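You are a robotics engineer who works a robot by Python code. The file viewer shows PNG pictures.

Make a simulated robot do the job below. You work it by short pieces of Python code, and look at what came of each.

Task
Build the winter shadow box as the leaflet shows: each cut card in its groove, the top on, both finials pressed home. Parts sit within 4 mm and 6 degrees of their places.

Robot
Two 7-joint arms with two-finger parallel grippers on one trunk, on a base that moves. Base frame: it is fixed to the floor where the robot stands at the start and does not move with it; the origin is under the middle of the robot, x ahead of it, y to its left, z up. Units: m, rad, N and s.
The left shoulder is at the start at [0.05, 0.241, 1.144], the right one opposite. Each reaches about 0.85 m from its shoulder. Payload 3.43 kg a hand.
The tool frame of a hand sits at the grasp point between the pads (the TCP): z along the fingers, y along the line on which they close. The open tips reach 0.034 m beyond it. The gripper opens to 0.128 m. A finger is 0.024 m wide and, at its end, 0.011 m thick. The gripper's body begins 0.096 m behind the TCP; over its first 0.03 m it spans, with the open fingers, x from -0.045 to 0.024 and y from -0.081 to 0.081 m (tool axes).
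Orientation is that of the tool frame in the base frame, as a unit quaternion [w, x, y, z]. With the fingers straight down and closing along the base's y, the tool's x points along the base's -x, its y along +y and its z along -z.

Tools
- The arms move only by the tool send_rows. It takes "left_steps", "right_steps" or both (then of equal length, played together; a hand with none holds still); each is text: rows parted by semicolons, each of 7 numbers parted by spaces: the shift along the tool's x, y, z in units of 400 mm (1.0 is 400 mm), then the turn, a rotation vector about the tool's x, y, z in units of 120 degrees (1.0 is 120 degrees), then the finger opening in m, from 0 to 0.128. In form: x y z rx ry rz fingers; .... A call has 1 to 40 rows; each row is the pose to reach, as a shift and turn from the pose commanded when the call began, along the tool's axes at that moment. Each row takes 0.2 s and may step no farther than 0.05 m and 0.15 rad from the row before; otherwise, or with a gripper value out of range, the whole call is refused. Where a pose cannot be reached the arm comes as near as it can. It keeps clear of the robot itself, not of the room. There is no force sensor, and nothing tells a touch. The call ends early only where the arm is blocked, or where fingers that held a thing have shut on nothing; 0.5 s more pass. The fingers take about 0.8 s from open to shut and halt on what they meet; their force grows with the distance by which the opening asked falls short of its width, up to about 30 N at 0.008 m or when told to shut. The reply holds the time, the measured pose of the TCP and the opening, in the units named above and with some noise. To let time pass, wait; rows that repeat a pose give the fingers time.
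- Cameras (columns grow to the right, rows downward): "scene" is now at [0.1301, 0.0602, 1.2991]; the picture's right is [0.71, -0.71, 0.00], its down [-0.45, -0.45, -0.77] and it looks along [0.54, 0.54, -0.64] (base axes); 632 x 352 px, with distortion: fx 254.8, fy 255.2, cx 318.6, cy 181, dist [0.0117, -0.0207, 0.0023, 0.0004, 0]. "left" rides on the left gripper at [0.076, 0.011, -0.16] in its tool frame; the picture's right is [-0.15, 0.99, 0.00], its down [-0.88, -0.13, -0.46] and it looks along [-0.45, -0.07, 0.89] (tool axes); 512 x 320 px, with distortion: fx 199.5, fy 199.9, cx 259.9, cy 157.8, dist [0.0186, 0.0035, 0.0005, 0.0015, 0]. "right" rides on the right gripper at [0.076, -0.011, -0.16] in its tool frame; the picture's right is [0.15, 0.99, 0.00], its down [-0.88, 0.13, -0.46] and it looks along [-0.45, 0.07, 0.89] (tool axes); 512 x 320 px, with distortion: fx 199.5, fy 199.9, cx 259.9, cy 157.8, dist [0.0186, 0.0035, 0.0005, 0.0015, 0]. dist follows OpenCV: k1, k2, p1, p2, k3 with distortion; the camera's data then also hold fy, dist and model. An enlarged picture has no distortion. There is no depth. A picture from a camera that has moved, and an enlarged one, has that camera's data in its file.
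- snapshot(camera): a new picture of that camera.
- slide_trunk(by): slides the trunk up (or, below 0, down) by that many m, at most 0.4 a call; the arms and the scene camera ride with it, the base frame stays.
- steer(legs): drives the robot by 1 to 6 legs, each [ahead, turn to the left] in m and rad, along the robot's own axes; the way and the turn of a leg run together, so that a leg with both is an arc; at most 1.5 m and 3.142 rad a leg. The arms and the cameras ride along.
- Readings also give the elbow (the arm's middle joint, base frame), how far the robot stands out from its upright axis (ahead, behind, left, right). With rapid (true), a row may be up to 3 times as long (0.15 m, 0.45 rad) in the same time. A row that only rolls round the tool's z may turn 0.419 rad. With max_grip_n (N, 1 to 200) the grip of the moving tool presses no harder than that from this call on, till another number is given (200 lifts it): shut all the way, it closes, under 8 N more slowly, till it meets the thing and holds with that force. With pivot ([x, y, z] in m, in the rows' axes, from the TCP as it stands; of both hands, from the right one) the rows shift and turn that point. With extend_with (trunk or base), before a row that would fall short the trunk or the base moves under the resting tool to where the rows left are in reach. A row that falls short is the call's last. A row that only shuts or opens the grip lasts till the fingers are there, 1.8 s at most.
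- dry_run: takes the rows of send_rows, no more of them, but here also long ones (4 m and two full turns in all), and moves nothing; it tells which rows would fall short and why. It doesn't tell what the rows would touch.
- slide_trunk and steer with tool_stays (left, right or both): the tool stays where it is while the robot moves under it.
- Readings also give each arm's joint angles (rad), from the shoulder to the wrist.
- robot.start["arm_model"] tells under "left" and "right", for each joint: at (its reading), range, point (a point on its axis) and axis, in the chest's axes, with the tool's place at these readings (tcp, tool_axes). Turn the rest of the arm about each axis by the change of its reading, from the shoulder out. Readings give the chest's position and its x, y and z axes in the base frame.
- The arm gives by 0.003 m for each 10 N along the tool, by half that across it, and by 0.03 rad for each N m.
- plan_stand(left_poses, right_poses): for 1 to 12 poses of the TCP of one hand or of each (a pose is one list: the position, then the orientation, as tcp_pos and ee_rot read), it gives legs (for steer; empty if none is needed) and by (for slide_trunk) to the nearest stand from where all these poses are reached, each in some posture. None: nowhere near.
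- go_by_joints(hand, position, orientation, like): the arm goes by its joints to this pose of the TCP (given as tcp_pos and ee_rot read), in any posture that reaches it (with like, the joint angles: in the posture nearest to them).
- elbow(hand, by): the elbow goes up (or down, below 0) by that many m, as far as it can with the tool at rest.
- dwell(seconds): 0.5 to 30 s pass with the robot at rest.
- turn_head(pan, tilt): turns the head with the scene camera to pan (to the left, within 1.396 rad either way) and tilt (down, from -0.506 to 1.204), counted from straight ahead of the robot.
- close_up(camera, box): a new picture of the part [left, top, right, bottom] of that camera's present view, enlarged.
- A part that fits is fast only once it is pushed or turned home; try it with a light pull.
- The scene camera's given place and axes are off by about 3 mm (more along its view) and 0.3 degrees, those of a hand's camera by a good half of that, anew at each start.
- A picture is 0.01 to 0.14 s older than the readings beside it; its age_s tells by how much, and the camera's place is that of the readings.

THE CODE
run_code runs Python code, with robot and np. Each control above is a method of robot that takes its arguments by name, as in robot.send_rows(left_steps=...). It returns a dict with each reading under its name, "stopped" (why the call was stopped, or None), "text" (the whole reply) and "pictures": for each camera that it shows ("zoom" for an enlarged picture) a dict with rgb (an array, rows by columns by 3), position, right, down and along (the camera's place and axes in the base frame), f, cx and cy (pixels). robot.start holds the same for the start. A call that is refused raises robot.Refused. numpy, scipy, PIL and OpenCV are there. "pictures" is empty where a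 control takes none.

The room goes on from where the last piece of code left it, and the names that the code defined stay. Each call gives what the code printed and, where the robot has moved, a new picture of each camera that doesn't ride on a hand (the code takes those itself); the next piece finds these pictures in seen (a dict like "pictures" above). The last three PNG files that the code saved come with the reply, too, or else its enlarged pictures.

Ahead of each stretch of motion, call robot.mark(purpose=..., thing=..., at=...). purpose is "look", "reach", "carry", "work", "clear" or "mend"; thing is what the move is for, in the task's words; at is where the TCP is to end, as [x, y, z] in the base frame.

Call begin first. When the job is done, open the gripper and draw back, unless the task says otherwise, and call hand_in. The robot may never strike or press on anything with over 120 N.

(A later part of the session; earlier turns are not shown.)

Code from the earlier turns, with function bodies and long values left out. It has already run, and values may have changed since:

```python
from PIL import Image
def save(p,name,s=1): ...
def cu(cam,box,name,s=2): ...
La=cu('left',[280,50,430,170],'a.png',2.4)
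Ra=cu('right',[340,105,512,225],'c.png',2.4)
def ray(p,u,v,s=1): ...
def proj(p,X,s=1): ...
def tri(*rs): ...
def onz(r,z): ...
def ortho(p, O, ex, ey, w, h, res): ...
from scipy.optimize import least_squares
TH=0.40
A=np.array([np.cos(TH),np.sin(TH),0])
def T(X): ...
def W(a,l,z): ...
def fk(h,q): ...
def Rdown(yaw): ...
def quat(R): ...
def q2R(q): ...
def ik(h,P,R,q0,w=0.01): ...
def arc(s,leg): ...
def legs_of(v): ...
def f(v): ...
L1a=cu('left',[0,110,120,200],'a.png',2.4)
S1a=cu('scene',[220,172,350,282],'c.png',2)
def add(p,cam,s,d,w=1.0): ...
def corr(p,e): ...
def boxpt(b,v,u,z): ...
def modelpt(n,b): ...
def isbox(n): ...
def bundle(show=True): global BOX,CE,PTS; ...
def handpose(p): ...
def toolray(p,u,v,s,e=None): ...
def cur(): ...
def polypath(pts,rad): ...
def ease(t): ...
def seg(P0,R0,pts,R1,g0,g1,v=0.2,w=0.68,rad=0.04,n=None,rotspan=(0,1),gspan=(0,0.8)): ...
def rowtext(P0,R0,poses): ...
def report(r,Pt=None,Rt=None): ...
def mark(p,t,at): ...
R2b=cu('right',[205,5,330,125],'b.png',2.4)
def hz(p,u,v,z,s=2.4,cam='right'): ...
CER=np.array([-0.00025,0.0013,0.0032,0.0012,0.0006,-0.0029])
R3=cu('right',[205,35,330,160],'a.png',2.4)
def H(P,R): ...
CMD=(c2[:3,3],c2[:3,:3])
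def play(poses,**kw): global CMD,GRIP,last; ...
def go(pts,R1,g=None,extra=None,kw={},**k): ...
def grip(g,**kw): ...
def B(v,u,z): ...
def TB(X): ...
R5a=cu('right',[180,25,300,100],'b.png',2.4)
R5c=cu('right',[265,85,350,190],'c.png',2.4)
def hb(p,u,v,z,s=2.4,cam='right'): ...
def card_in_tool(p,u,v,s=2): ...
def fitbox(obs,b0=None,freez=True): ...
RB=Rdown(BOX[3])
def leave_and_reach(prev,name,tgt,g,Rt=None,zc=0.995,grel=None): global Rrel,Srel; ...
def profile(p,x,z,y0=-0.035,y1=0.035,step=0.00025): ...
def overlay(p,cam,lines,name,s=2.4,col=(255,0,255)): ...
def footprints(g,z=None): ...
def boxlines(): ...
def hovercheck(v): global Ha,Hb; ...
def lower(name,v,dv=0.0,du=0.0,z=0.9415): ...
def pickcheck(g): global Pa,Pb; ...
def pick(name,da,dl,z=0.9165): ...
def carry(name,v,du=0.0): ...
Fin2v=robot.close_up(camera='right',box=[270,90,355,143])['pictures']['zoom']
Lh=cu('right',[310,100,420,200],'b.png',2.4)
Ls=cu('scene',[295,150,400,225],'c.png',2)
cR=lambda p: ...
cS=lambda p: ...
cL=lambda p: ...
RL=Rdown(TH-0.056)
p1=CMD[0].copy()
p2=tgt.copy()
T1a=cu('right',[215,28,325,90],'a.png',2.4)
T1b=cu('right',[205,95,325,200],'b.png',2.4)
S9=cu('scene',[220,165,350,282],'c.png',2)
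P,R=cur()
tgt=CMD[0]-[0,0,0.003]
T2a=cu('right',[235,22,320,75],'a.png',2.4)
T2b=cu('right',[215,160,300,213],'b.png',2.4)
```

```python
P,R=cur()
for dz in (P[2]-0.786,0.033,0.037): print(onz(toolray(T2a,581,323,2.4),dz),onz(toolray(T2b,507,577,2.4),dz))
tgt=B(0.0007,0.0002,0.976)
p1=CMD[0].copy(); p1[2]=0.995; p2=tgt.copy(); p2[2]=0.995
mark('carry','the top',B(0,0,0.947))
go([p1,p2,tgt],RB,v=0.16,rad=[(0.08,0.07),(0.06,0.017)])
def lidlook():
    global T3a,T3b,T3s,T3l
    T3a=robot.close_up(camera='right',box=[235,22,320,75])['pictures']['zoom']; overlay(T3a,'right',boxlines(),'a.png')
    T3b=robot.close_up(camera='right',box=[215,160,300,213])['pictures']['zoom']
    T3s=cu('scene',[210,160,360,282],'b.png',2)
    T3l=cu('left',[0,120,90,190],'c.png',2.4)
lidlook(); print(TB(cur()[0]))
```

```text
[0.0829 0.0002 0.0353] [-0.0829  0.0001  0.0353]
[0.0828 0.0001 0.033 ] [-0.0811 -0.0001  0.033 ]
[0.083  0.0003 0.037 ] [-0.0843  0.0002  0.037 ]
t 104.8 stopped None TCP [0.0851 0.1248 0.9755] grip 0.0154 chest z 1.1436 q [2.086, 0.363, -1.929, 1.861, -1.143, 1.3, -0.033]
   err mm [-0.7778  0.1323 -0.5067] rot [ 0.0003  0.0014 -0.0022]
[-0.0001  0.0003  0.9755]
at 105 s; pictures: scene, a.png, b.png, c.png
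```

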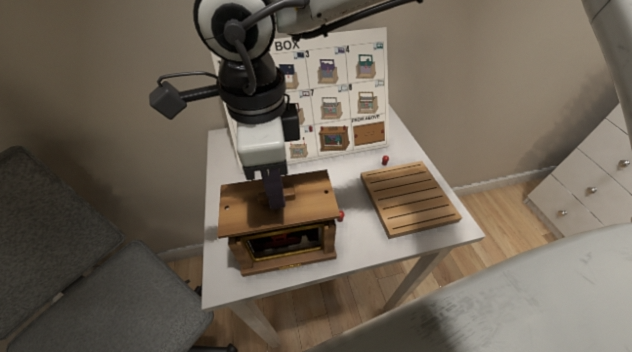

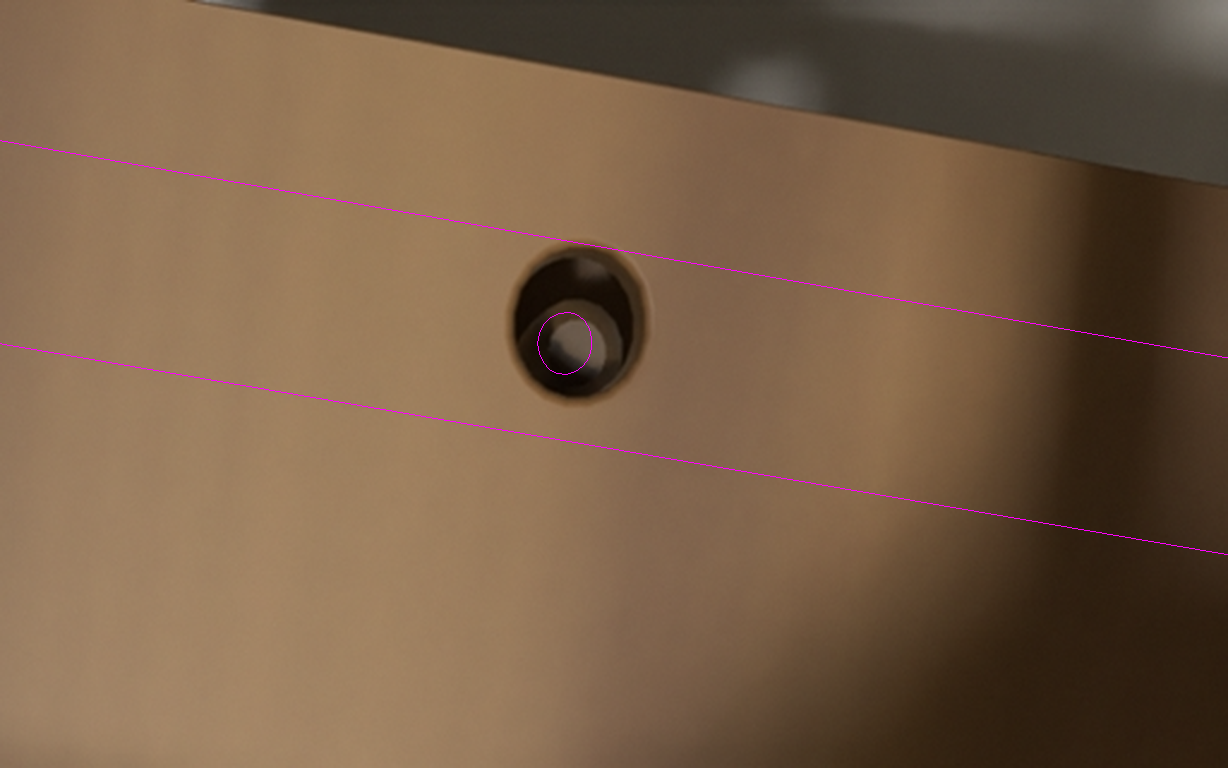

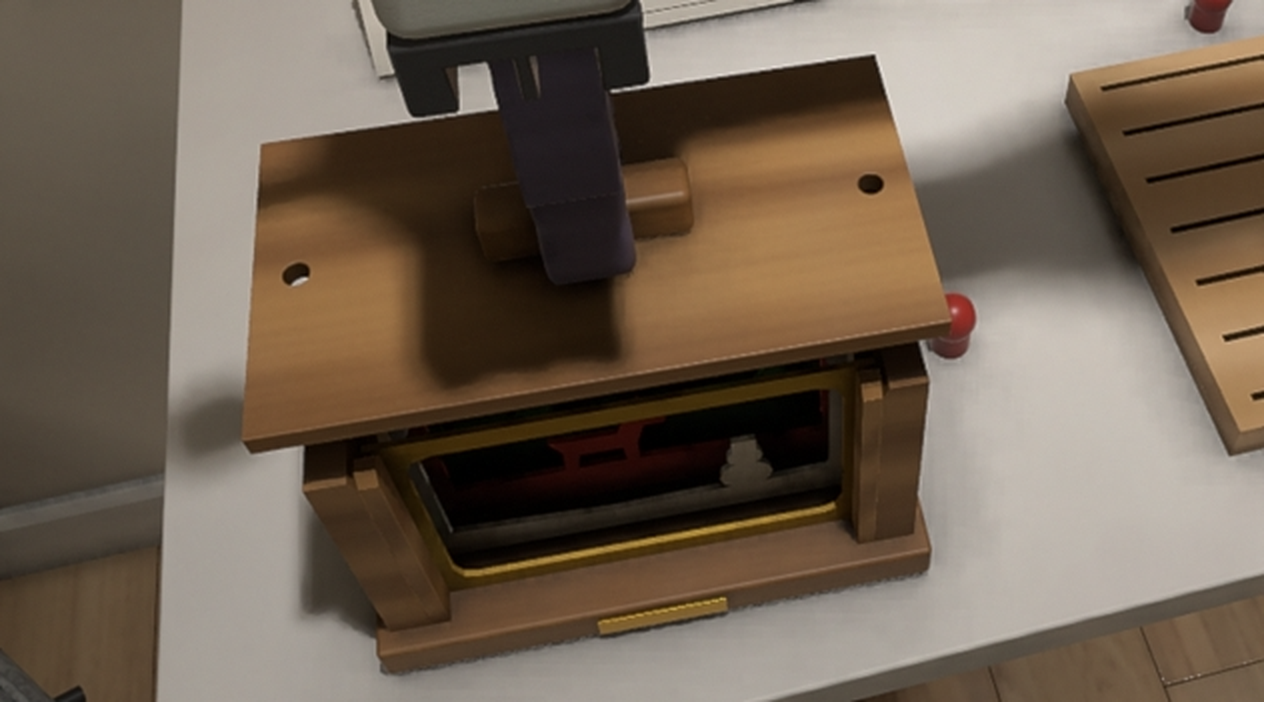

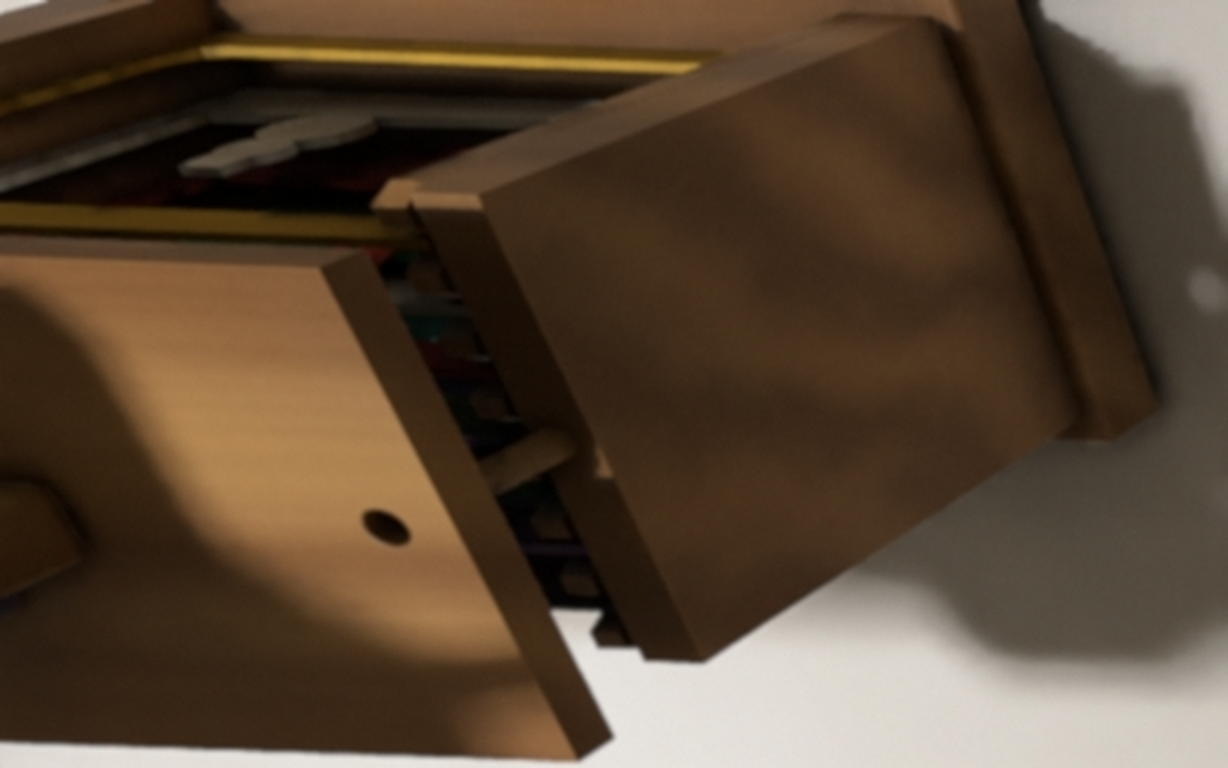

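```python
P,R=cur(); print(onz(toolray(T3a,578,349,2.4),P[2]-0.9261))
print('holes by head',hb(T3s,296,274,P[2]-0.0353,2,'scene'),hb(T3s,871,184,P[2]-0.0353,2,'scene'),'pegs by head',hb(S9,299,282,.9261,2,'scene'),hb(S9,881,187,.9261,2,'scene'))
c=TB(CMD[0]); tgt=B(c[0]+0.0004,c[1]-0.0006,0.9480)
mark('carry','the top',tgt)
go([B(c[0]+0.0004,c[1]-0.0006,0.971),tgt],RB,v=0.035,rad=0.003)
lidlook(); print(TB(cur()[0]))
```

```text
[0.0822 0.0011 0.0494]
holes by head [-0.0003  0.0832  0.9402] [-0.0005 -0.0825  0.9402] pegs by head [0.0002 0.0824 0.9261] [ 0.0009 -0.0831  0.9261]
t 106.5 stopped None TCP [0.0863 0.1255 0.9499] grip 0.0154 chest z 1.1438 q [2.04, 0.356, -1.96, 1.871, -1.197, 1.255, -0.016]
   err mm [0.0485 1.4616 1.8564] rot [ 0.0001  0.0006 -0.0029]
[0.0011 0.0011 0.9499]
at 107 s; pictures: scene, a.png, b.png, c.png
```

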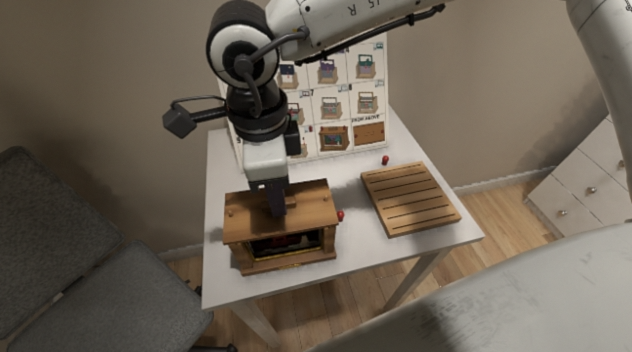

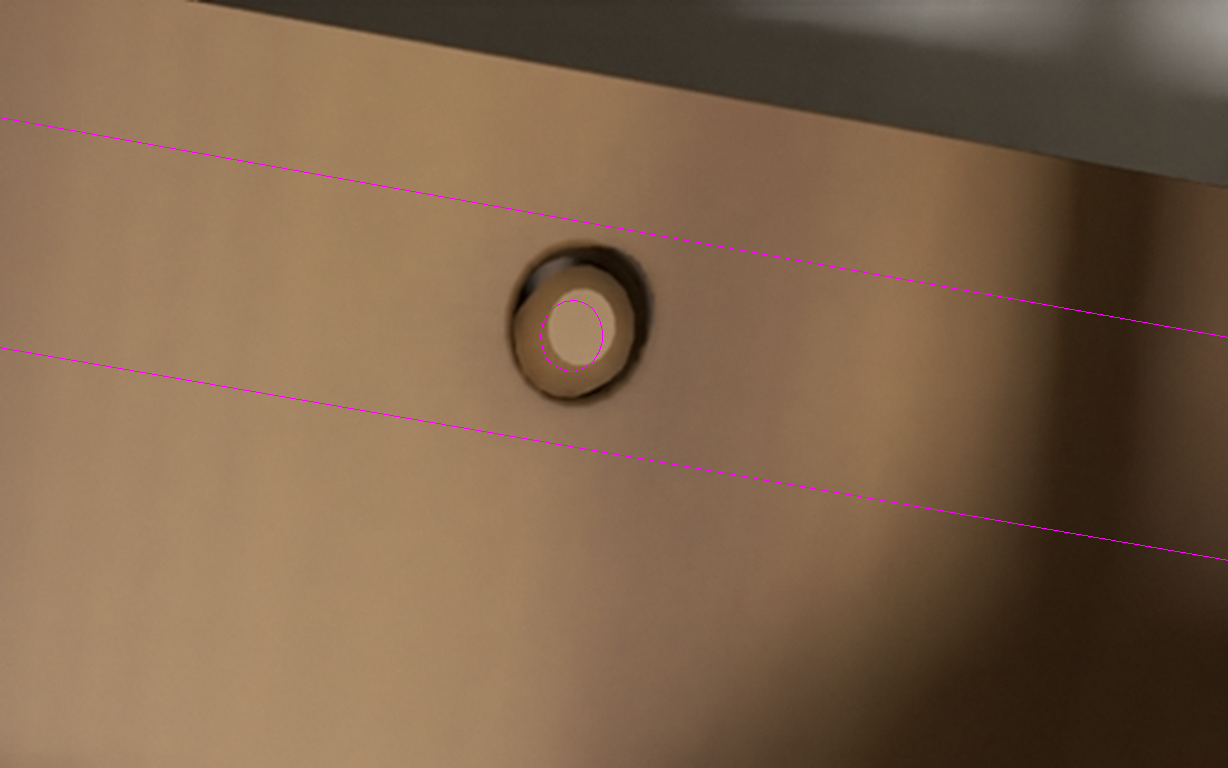

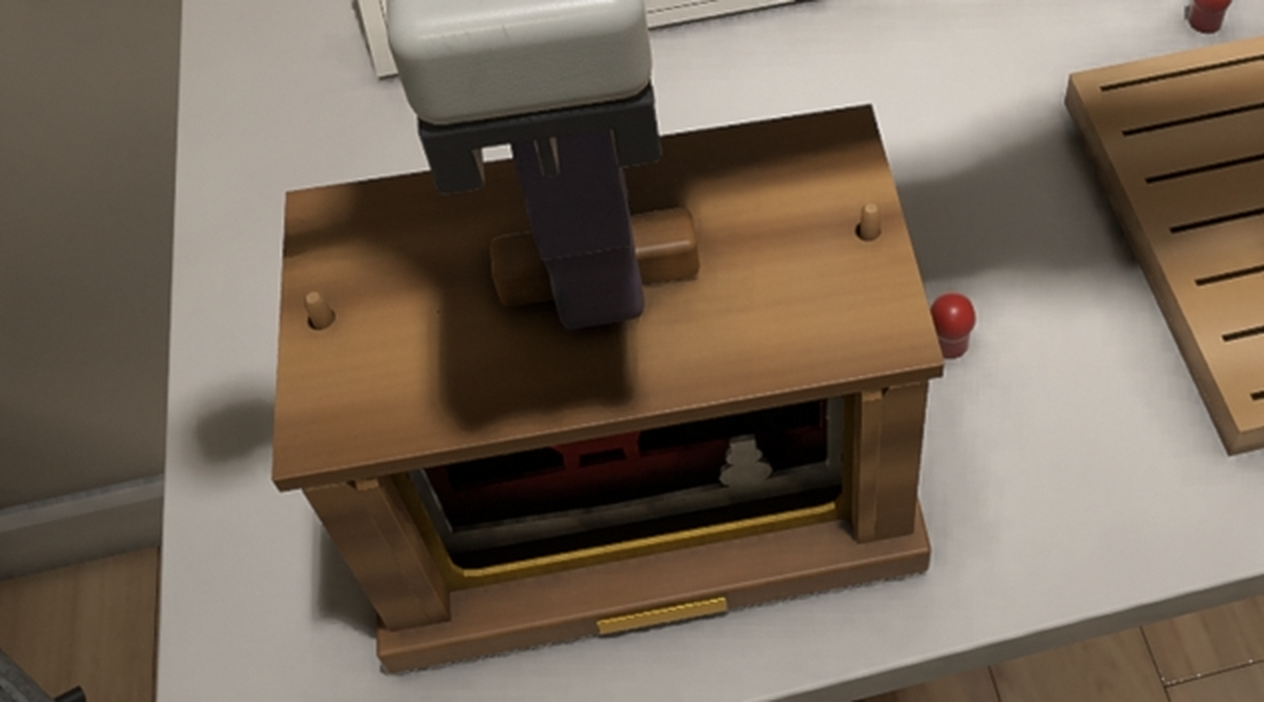

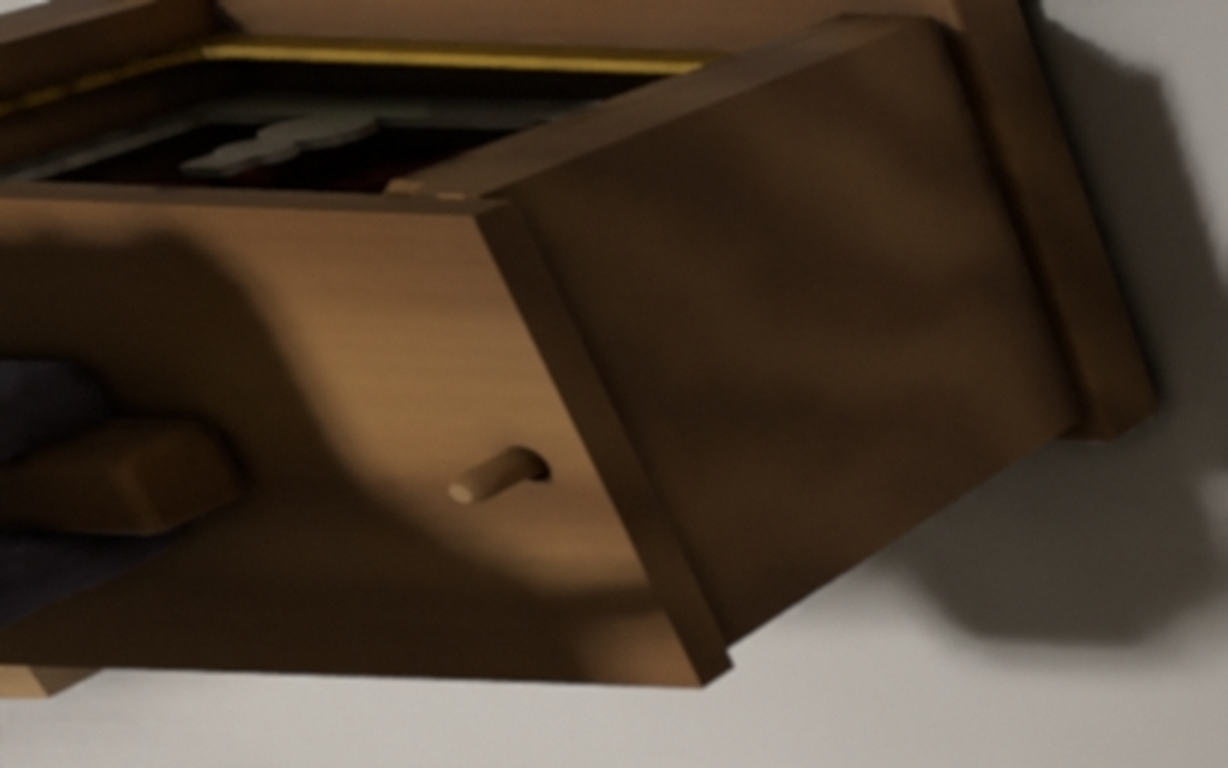

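```python
F1p=W(0.1122,-0.0024,0.80); print(TB(F1p))
mark('clear','the top',CMD[0])
grip(0.04)
Lid_on=robot.close_up(camera='scene',box=[210,160,360,282])['pictures']['zoom']
tgt=W(0.1132,-0.0024,0.8235)
p1=CMD[0].copy(); p1[2]=0.985; p2=tgt.copy(); p2[2]=0.985
mark('reach','first finial',tgt)
go([p1,p2,tgt],RB,v=0.14,rad=[(0.03,0.04),(0.04,0.03)])
def finlook():
    global Fa
    Fa=robot.close_up(camera='right',box=[220,105,305,165])['pictures']['zoom']
    P,R=cur(); dz=P[2]-0.80
    overlay(Fa,'right',[[P+R@np.array([0.0092*np.cos(t),0.0092*np.sin(t),dz]) for t in np.linspace(0,6.29,40)]],'a.png')
finlook(); Fs=cu('scene',[210,100,430,282],'b.png',2)
```

```text
[ 0.0342 -0.1251  0.8   ]
t 107.3 stopped None TCP [0.0847 0.1255 0.949 ] grip 0.0401 chest z 1.1436 q [2.039, 0.354, -1.96, 1.873, -1.197, 1.253, -0.012]
   err mm [-1.5076  1.5282  1.0128] rot [ 0.0001  0.0025 -0.002 ]
t 111.0 stopped None TCP [ 0.1144 -0.0021  0.823 ] grip 0.0402 chest z 1.143 q [1.843, 0.688, -2.194, 1.976, -1.543, 1.08, -0.169]
   err mm [ 1.1634  0.308  -0.4776] rot [ 0.0002  0.001  -0.0023]
at 111 s; pictures: scene, a.png, b.png
```

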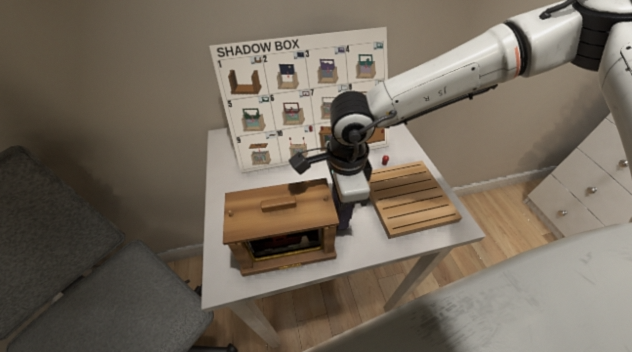

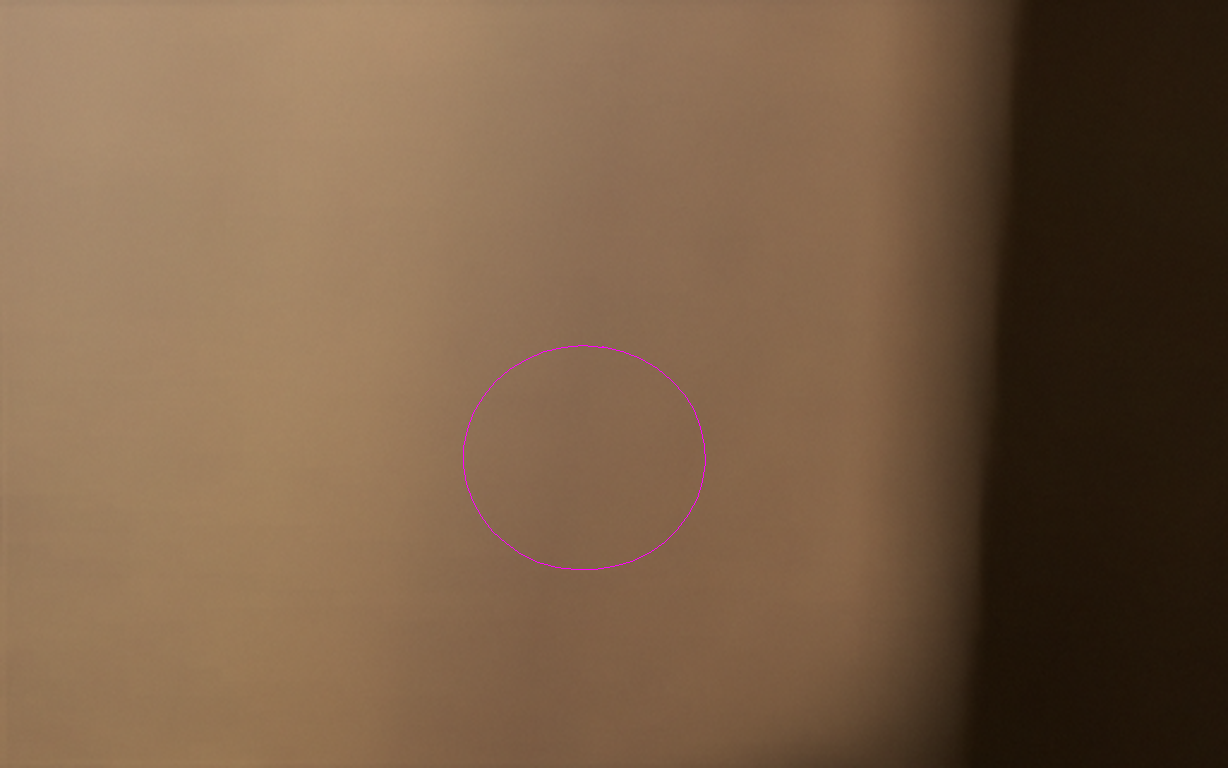

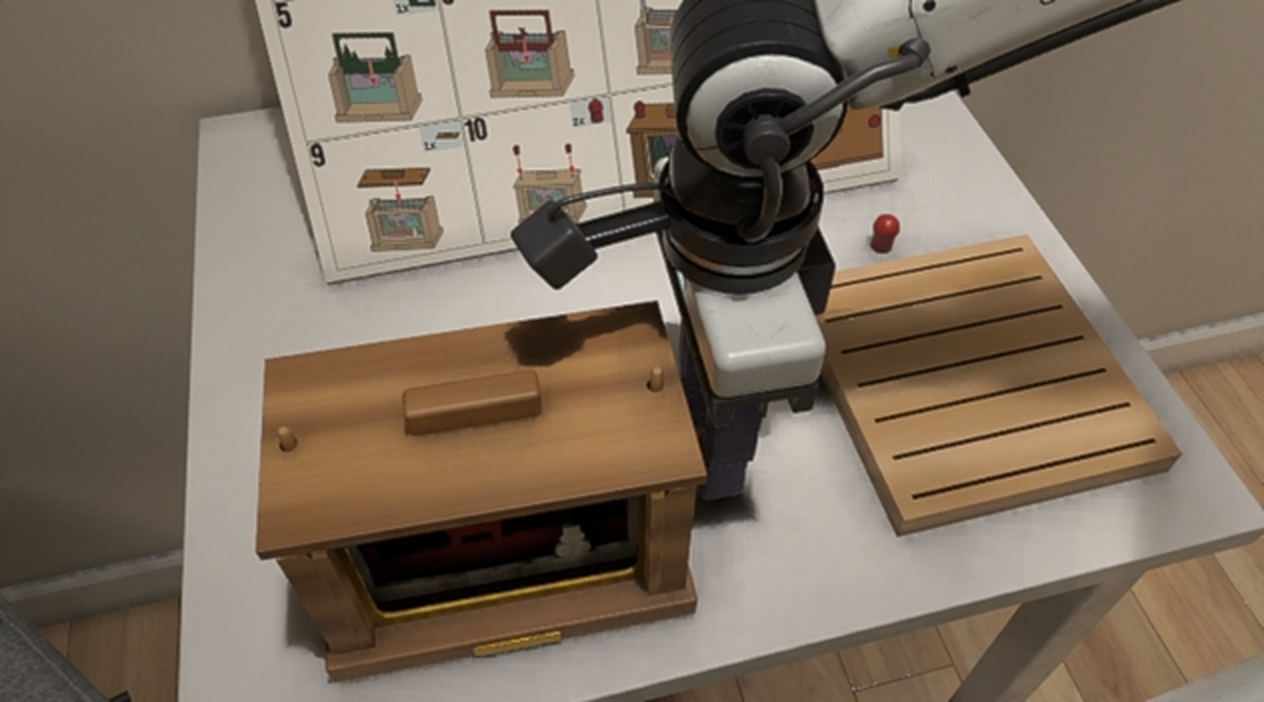

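```python
Fb=robot.close_up(camera='right',box=[100,90,260,200])['pictures']['zoom']; overlay(Fb,'right',boxlines(),'a.png')
Fc=robot.close_up(camera='scene',box=[310,195,380,240])['pictures']['zoom']
ring=lambda c,r:[c+r*np.array([np.cos(t),np.sin(t),0]) for t in np.linspace(0,6.29,40)]
overlay(Fc,'scene',footprints(0.04)+[ring(F1p,0.0092)]+boxlines(),'b.png',2)
```

```text
at 111 s; pictures: a.png, b.png
```

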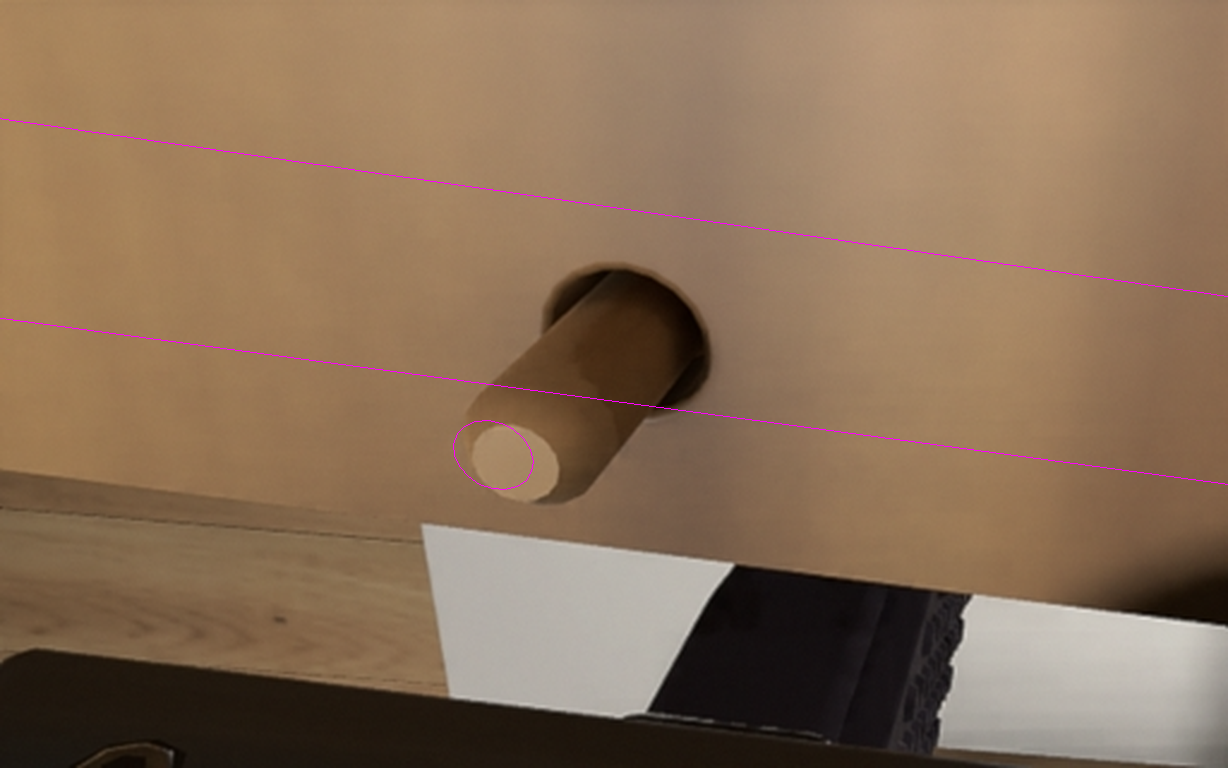

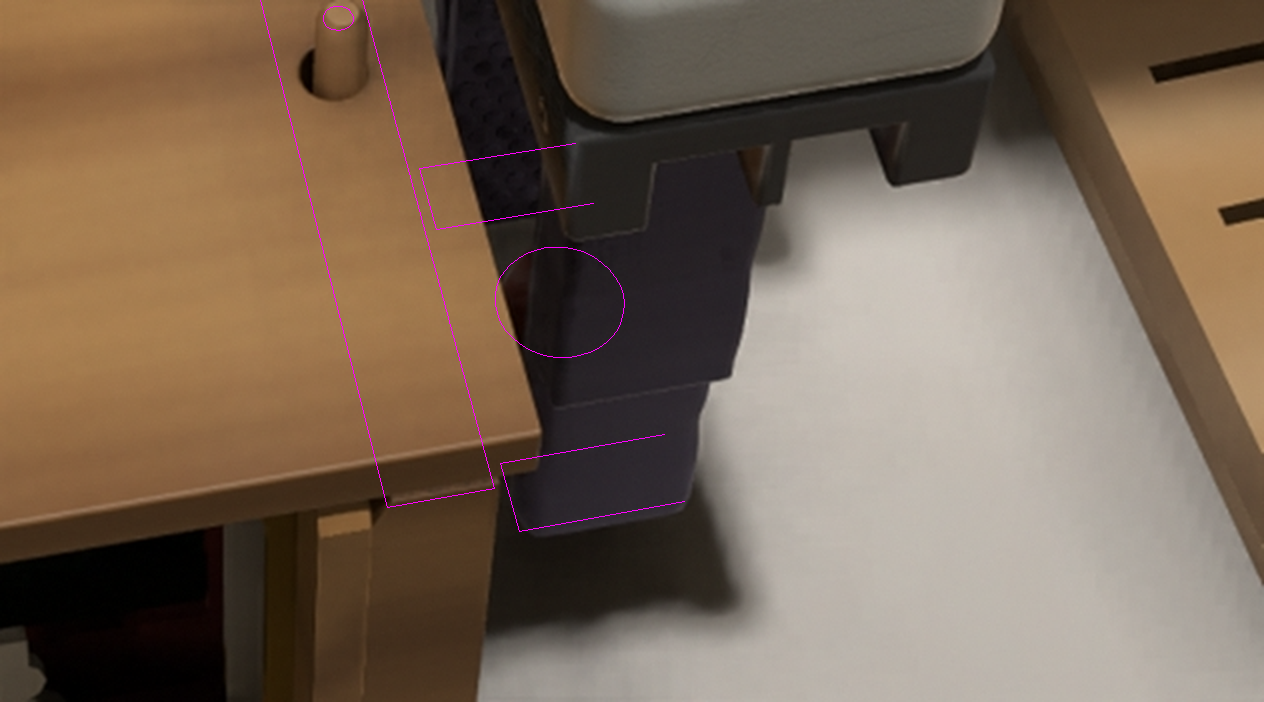

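```python
tgt=CMD[0]-0.0006*A-[0,0,0.001]
mark('reach','first finial',tgt)
play([(tgt,RB,0.032),(tgt,RB,0.0)])
Pg1=cur()
Fc=robot.close_up(camera='scene',box=[310,195,380,240])['pictures']['zoom']
overlay(Fc,'scene',[ring(F1p,0.0092)],'b.png',2)
```

```text
t 111.9 stopped None TCP [ 0.1122 -0.0027  0.822 ] grip 0.0171 chest z 1.143 q [1.841, 0.688, -2.194, 1.979, -1.546, 1.079, -0.164]
   err mm [-0.3896 -0.256  -0.4995] rot [-0.0008  0.0001 -0.0028]
at 112 s; pictures: scene, b.png
```

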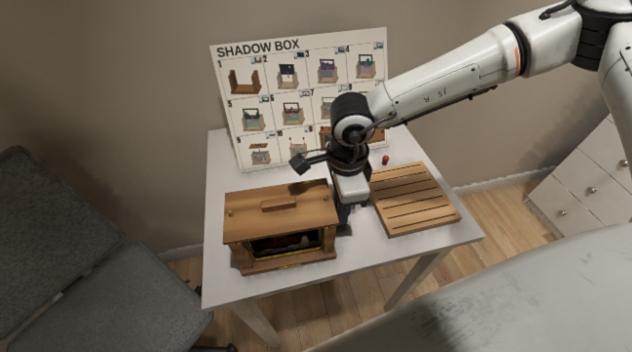

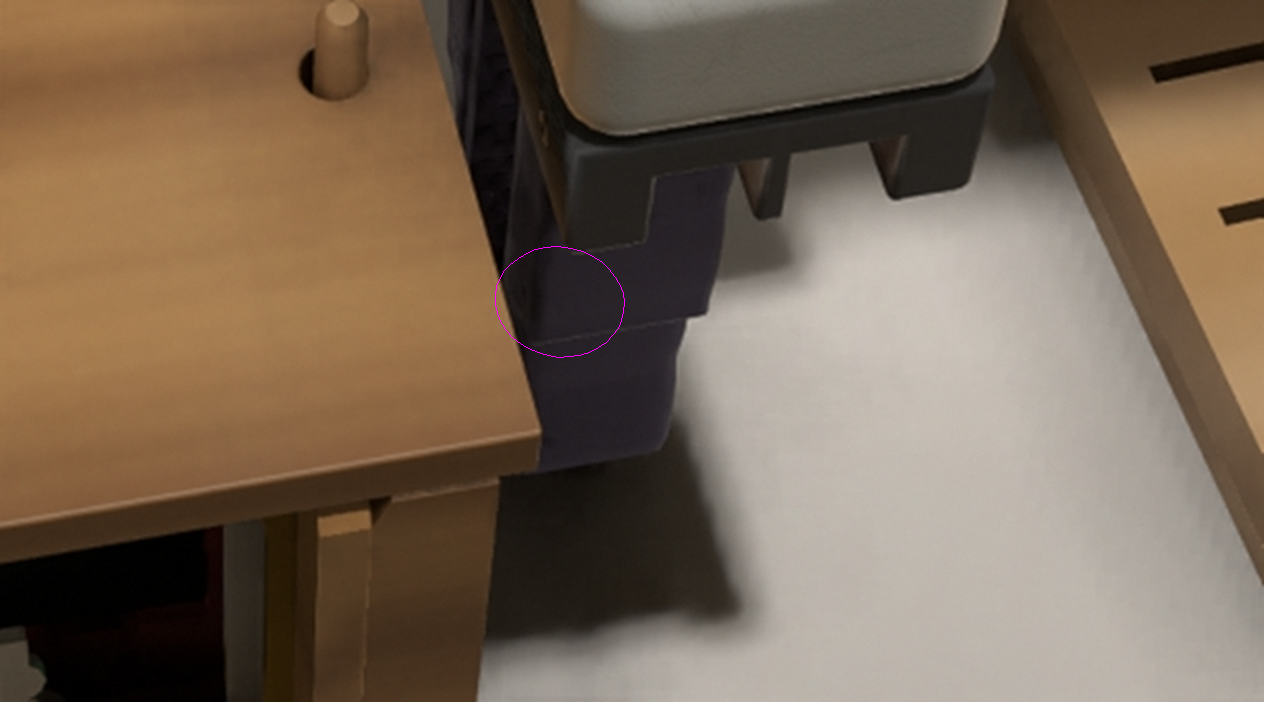

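```python
tgt=B(0.0010,0.0824,0.978)
p1=CMD[0].copy(); p1[2]=0.998; p2=tgt.copy(); p2[2]=0.998
mark('carry','first finial',tgt)
go([p1,p2,tgt],RB,v=0.16,rad=[(0.04,0.04),(0.04,0.018)])
def peglook(s):
    global Ga,Gs,Gl
    P,R=cur(); peg=modelpt('peg'+s,BOX)
    def bx(cam,X,w,h):
        p=robot.snapshot(camera=cam)['pictures'][cam]; u,v=proj(corr(p,CE[cam]),X)[0]
        u=max(u,w/2); return robot.close_up(camera=cam,box=[int(u-w/2),int(v-h/2),int(u+w/2),int(v+h/2)])['pictures']['zoom']
    Ga=robot.close_up(camera='right',box=[220,98,305,151])['pictures']['zoom']
    Gs=bx('scene',peg+[0,0,0.005],56,31); Gl=bx('left',peg+[0,0,0.005],64,40)
    fin=[ring(P+R@np.array([0,0,0.0435]),0.0078),ring(P+R@np.array([0,0,0.022]),0.0092)]
    pg=[ring(peg,0.0017),ring(peg-[0,0,0.0122],0.004)]
    overlay(Ga,'right',fin+pg,'a.png'); overlay(Gs,'scene',fin+pg,'b.png',2); overlay(Gl,'left',fin+pg,'c.png')
    print(TB(P))
peglook('L')
```

```text
t 116.0 stopped None TCP [0.092  0.2062 0.9786] grip 0.0171 chest z 1.1429 q [2.047, 0.108, -1.895, 1.6, -1.089, 1.318, -0.033]
   err mm [ 1.1299 -0.5162  0.5516] rot [-0.0005  0.0034 -0.0023]
[0.0022 0.0819 0.9786]
at 116 s; pictures: scene, a.png, b.png, c.png
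```

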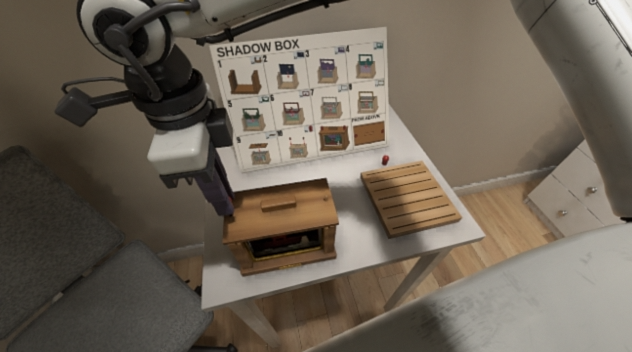

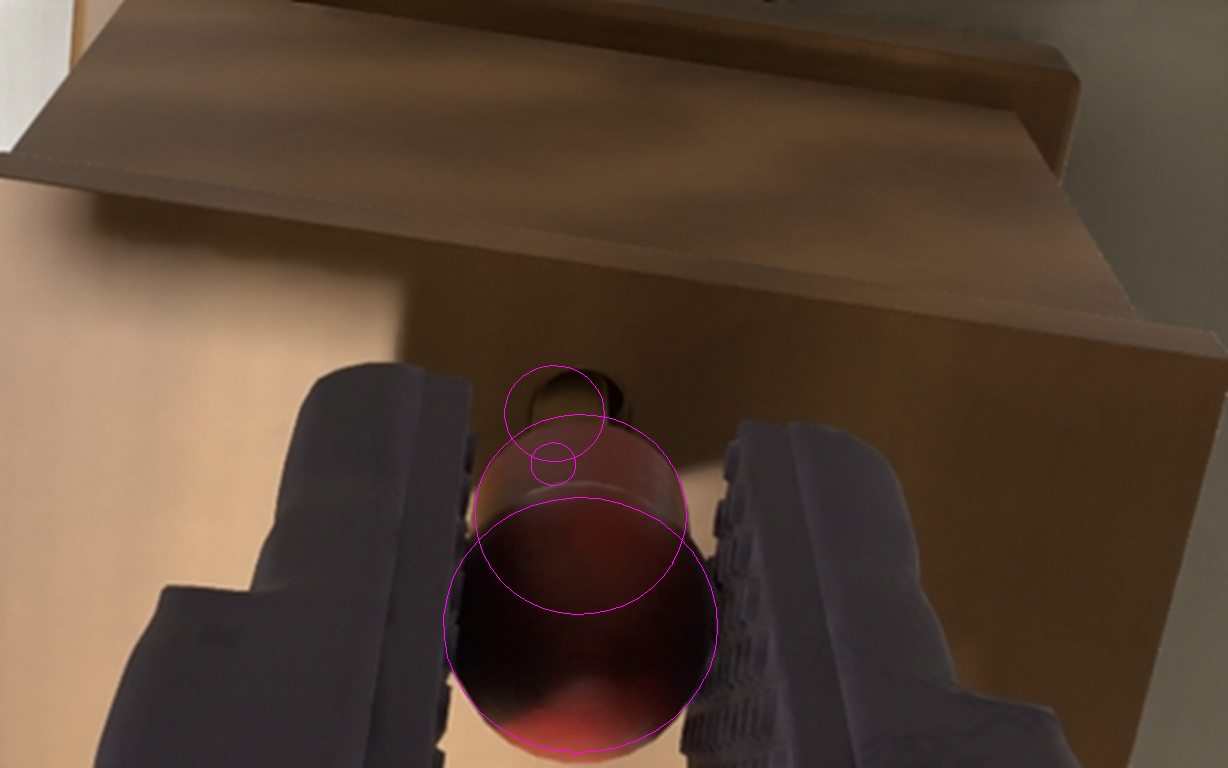

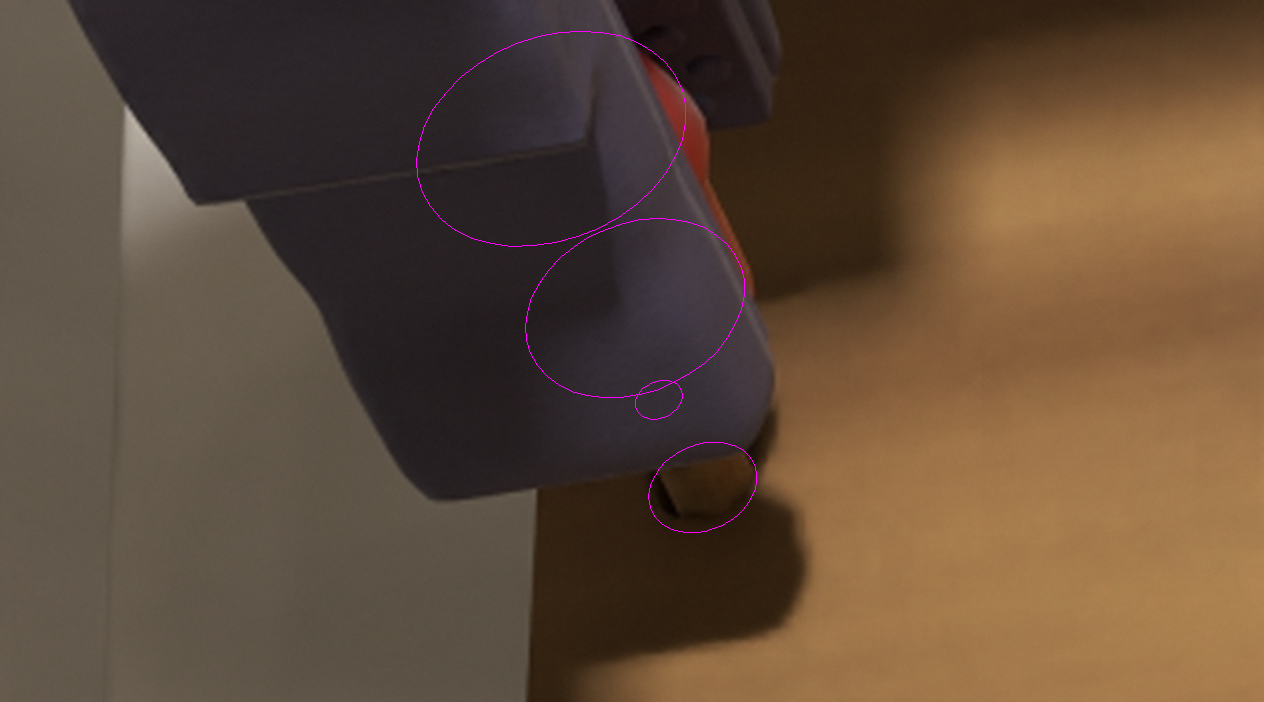

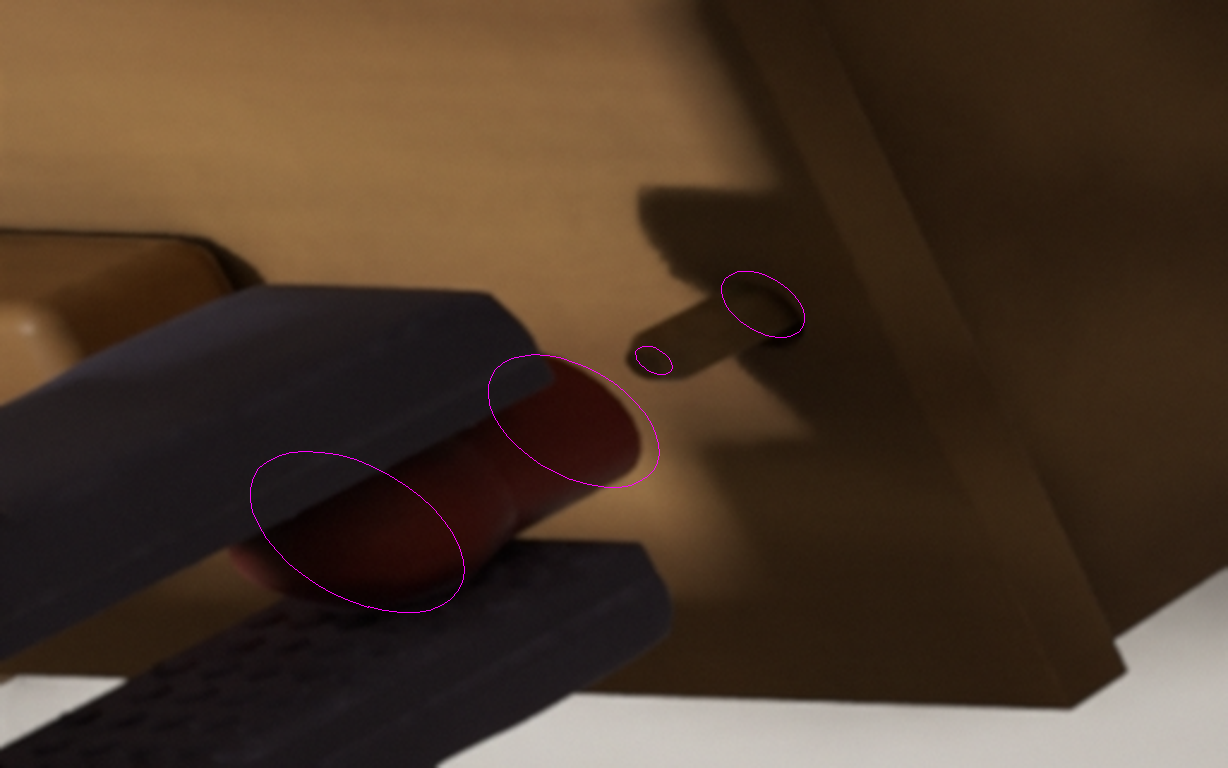

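```python
def crop(p,box,s,k,name,gam=0.5):
    im=Image.fromarray((255*(p['rgb']/255.)**gam).astype(np.uint8)); im=im.resize((int(im.width*s),int(im.height*s)),Image.LANCZOS).crop(box)
    im.resize((im.width*k,im.height*k),Image.BICUBIC).save(name)
crop(Ga,(440,330,740,560),2.4,4,'a.png'); crop(Gl,(480,240,840,540),2.4,3,'b.png'); crop(Gs,(580,160,860,560),2,2,'c.png')
```

```text
at 116 s; pictures: a.png, b.png, c.png
```

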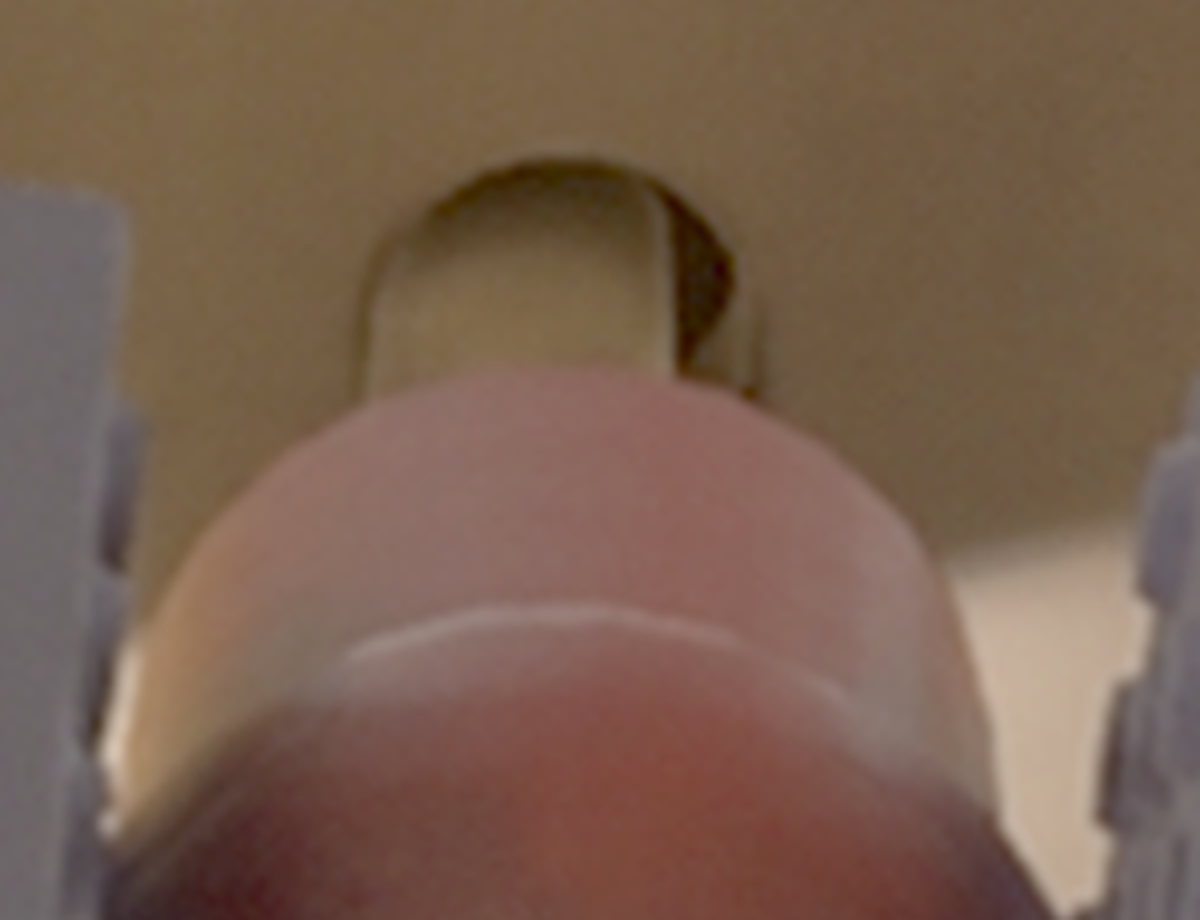

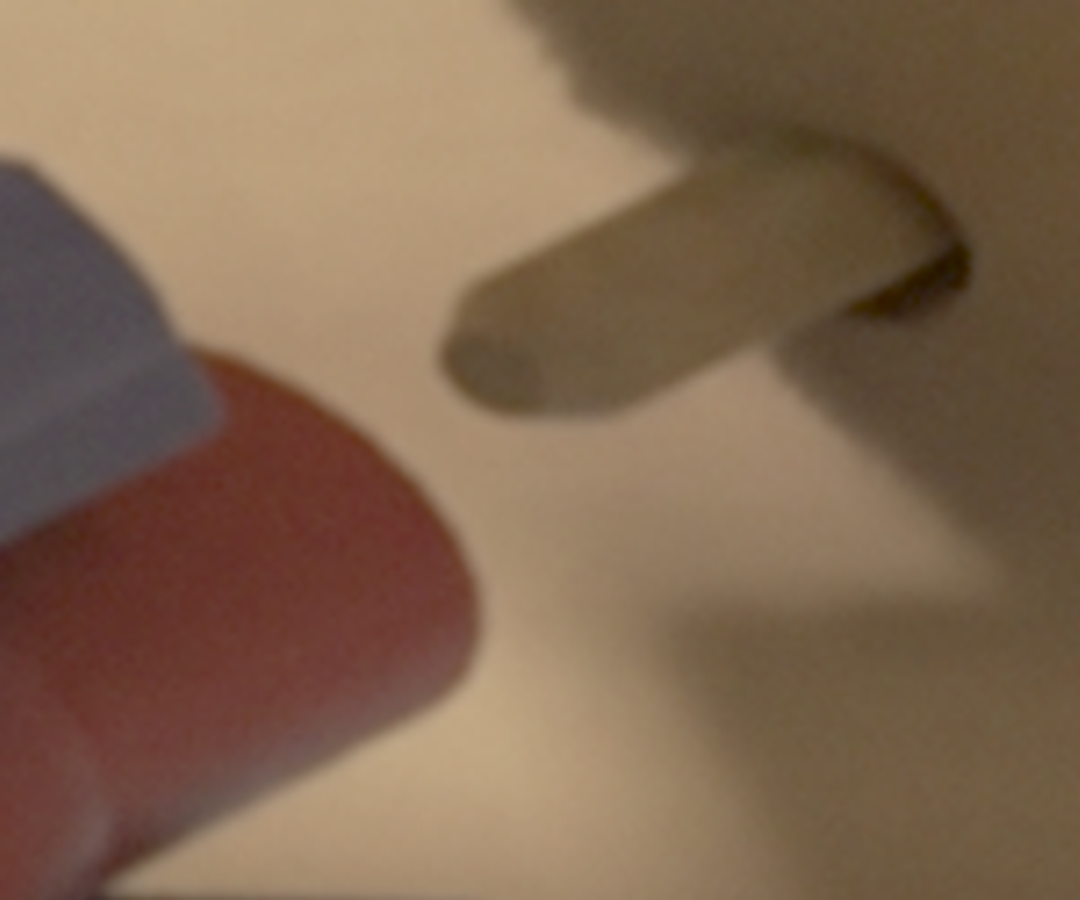

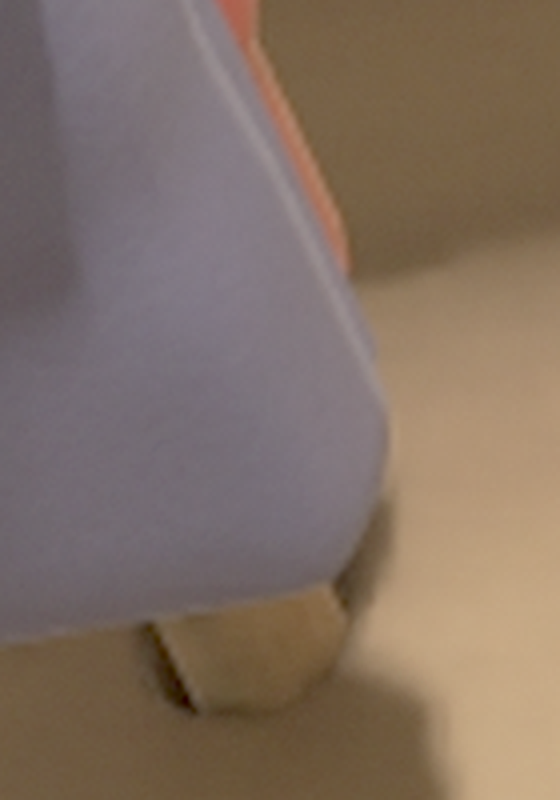

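```python
P,R=cur()
def circfit(pts):
    pts=np.array(pts)[:,:2]; s=least_squares(lambda x:np.linalg.norm(pts-x[:2],axis=1)-x[2],[0,0,0.008],x_scale=1e-3); return s.x
for dz in (0.042,0.0435): print('foot in tool',circfit([onz(toolray(Ga,u,v,2.4),dz) for u,v in [(580,421.3),(502.5,450),(665,458.8),(477.5,487.5),(625,428)]]))
print('hole',onz(toolray(Ga,581.3,416,2.4),P[2]-0.9139),'pegline',onz(toolray(Ga,570.6,420,2.4),P[2]-0.9139))
print('peg by left',hb(Gl,644,363.3,.9261,2.4,'left'),'peg by head',hb(Lid_on,314,297,.9261,2,'scene'),hb(Gs,580+(155+335)/4,160+(630+588)/4,.9165,2,'scene'))
for z in (0.935,0.936,0.937):
    pts=np.array([hb(Gl,u,v,z,2.4,'left') for u,v in [(546.7,355.7),(603,382.7),(636.7,425),(639.3,453)]]); pts[:,1]-=0.0827
    print(z,'foot by left',circfit(pts),'edge by head',hb(Gs,754.5,292,z,2,'scene'))
```

```text
foot in tool [-0.0002 -0.      0.008 ]
foot in tool [-0.0007  0.0001  0.0081]
hole [ 0.0007 -0.      0.0647] pegline [ 0.0002 -0.0008  0.0647]
peg by left [0.0004 0.0815 0.9261] peg by head [0.0007 0.082  0.9261] [0.0003 0.0821 0.9165]
0.935 foot by left [ 0.0015 -0.0017  0.0073] edge by head [0.0019 0.0736 0.935 ]
0.936 foot by left [ 0.0009 -0.0004  0.0073] edge by head [0.0012 0.0733 0.936 ]
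0.937 foot by left [0.0003 0.0008 0.0073] edge by head [0.0004 0.073  0.937 ]
at 116 s; pictures: none, as the robot has not moved
```

```python
c=TB(CMD[0]); tgt=B(c[0]-0.0008,c[1]+0.0007,0.9645)
mark('carry','first finial',tgt)
go([B(c[0]-0.0008,c[1]+0.0007,0.974),tgt],RB,v=0.025,rad=0.002)
peglook('L')
```

```text
t 117.2 stopped None TCP [0.0905 0.2082 0.964 ] grip 0.0171 chest z 1.1429 q [2.026, 0.101, -1.909, 1.609, -1.11, 1.293, -0.021]
   err mm [ 0.4254  0.7571 -0.5249] rot [ 0.0007  0.0015 -0.0031]
[0.0006 0.0839 0.964 ]
at 117 s; pictures: scene, a.png, b.png, c.png
```

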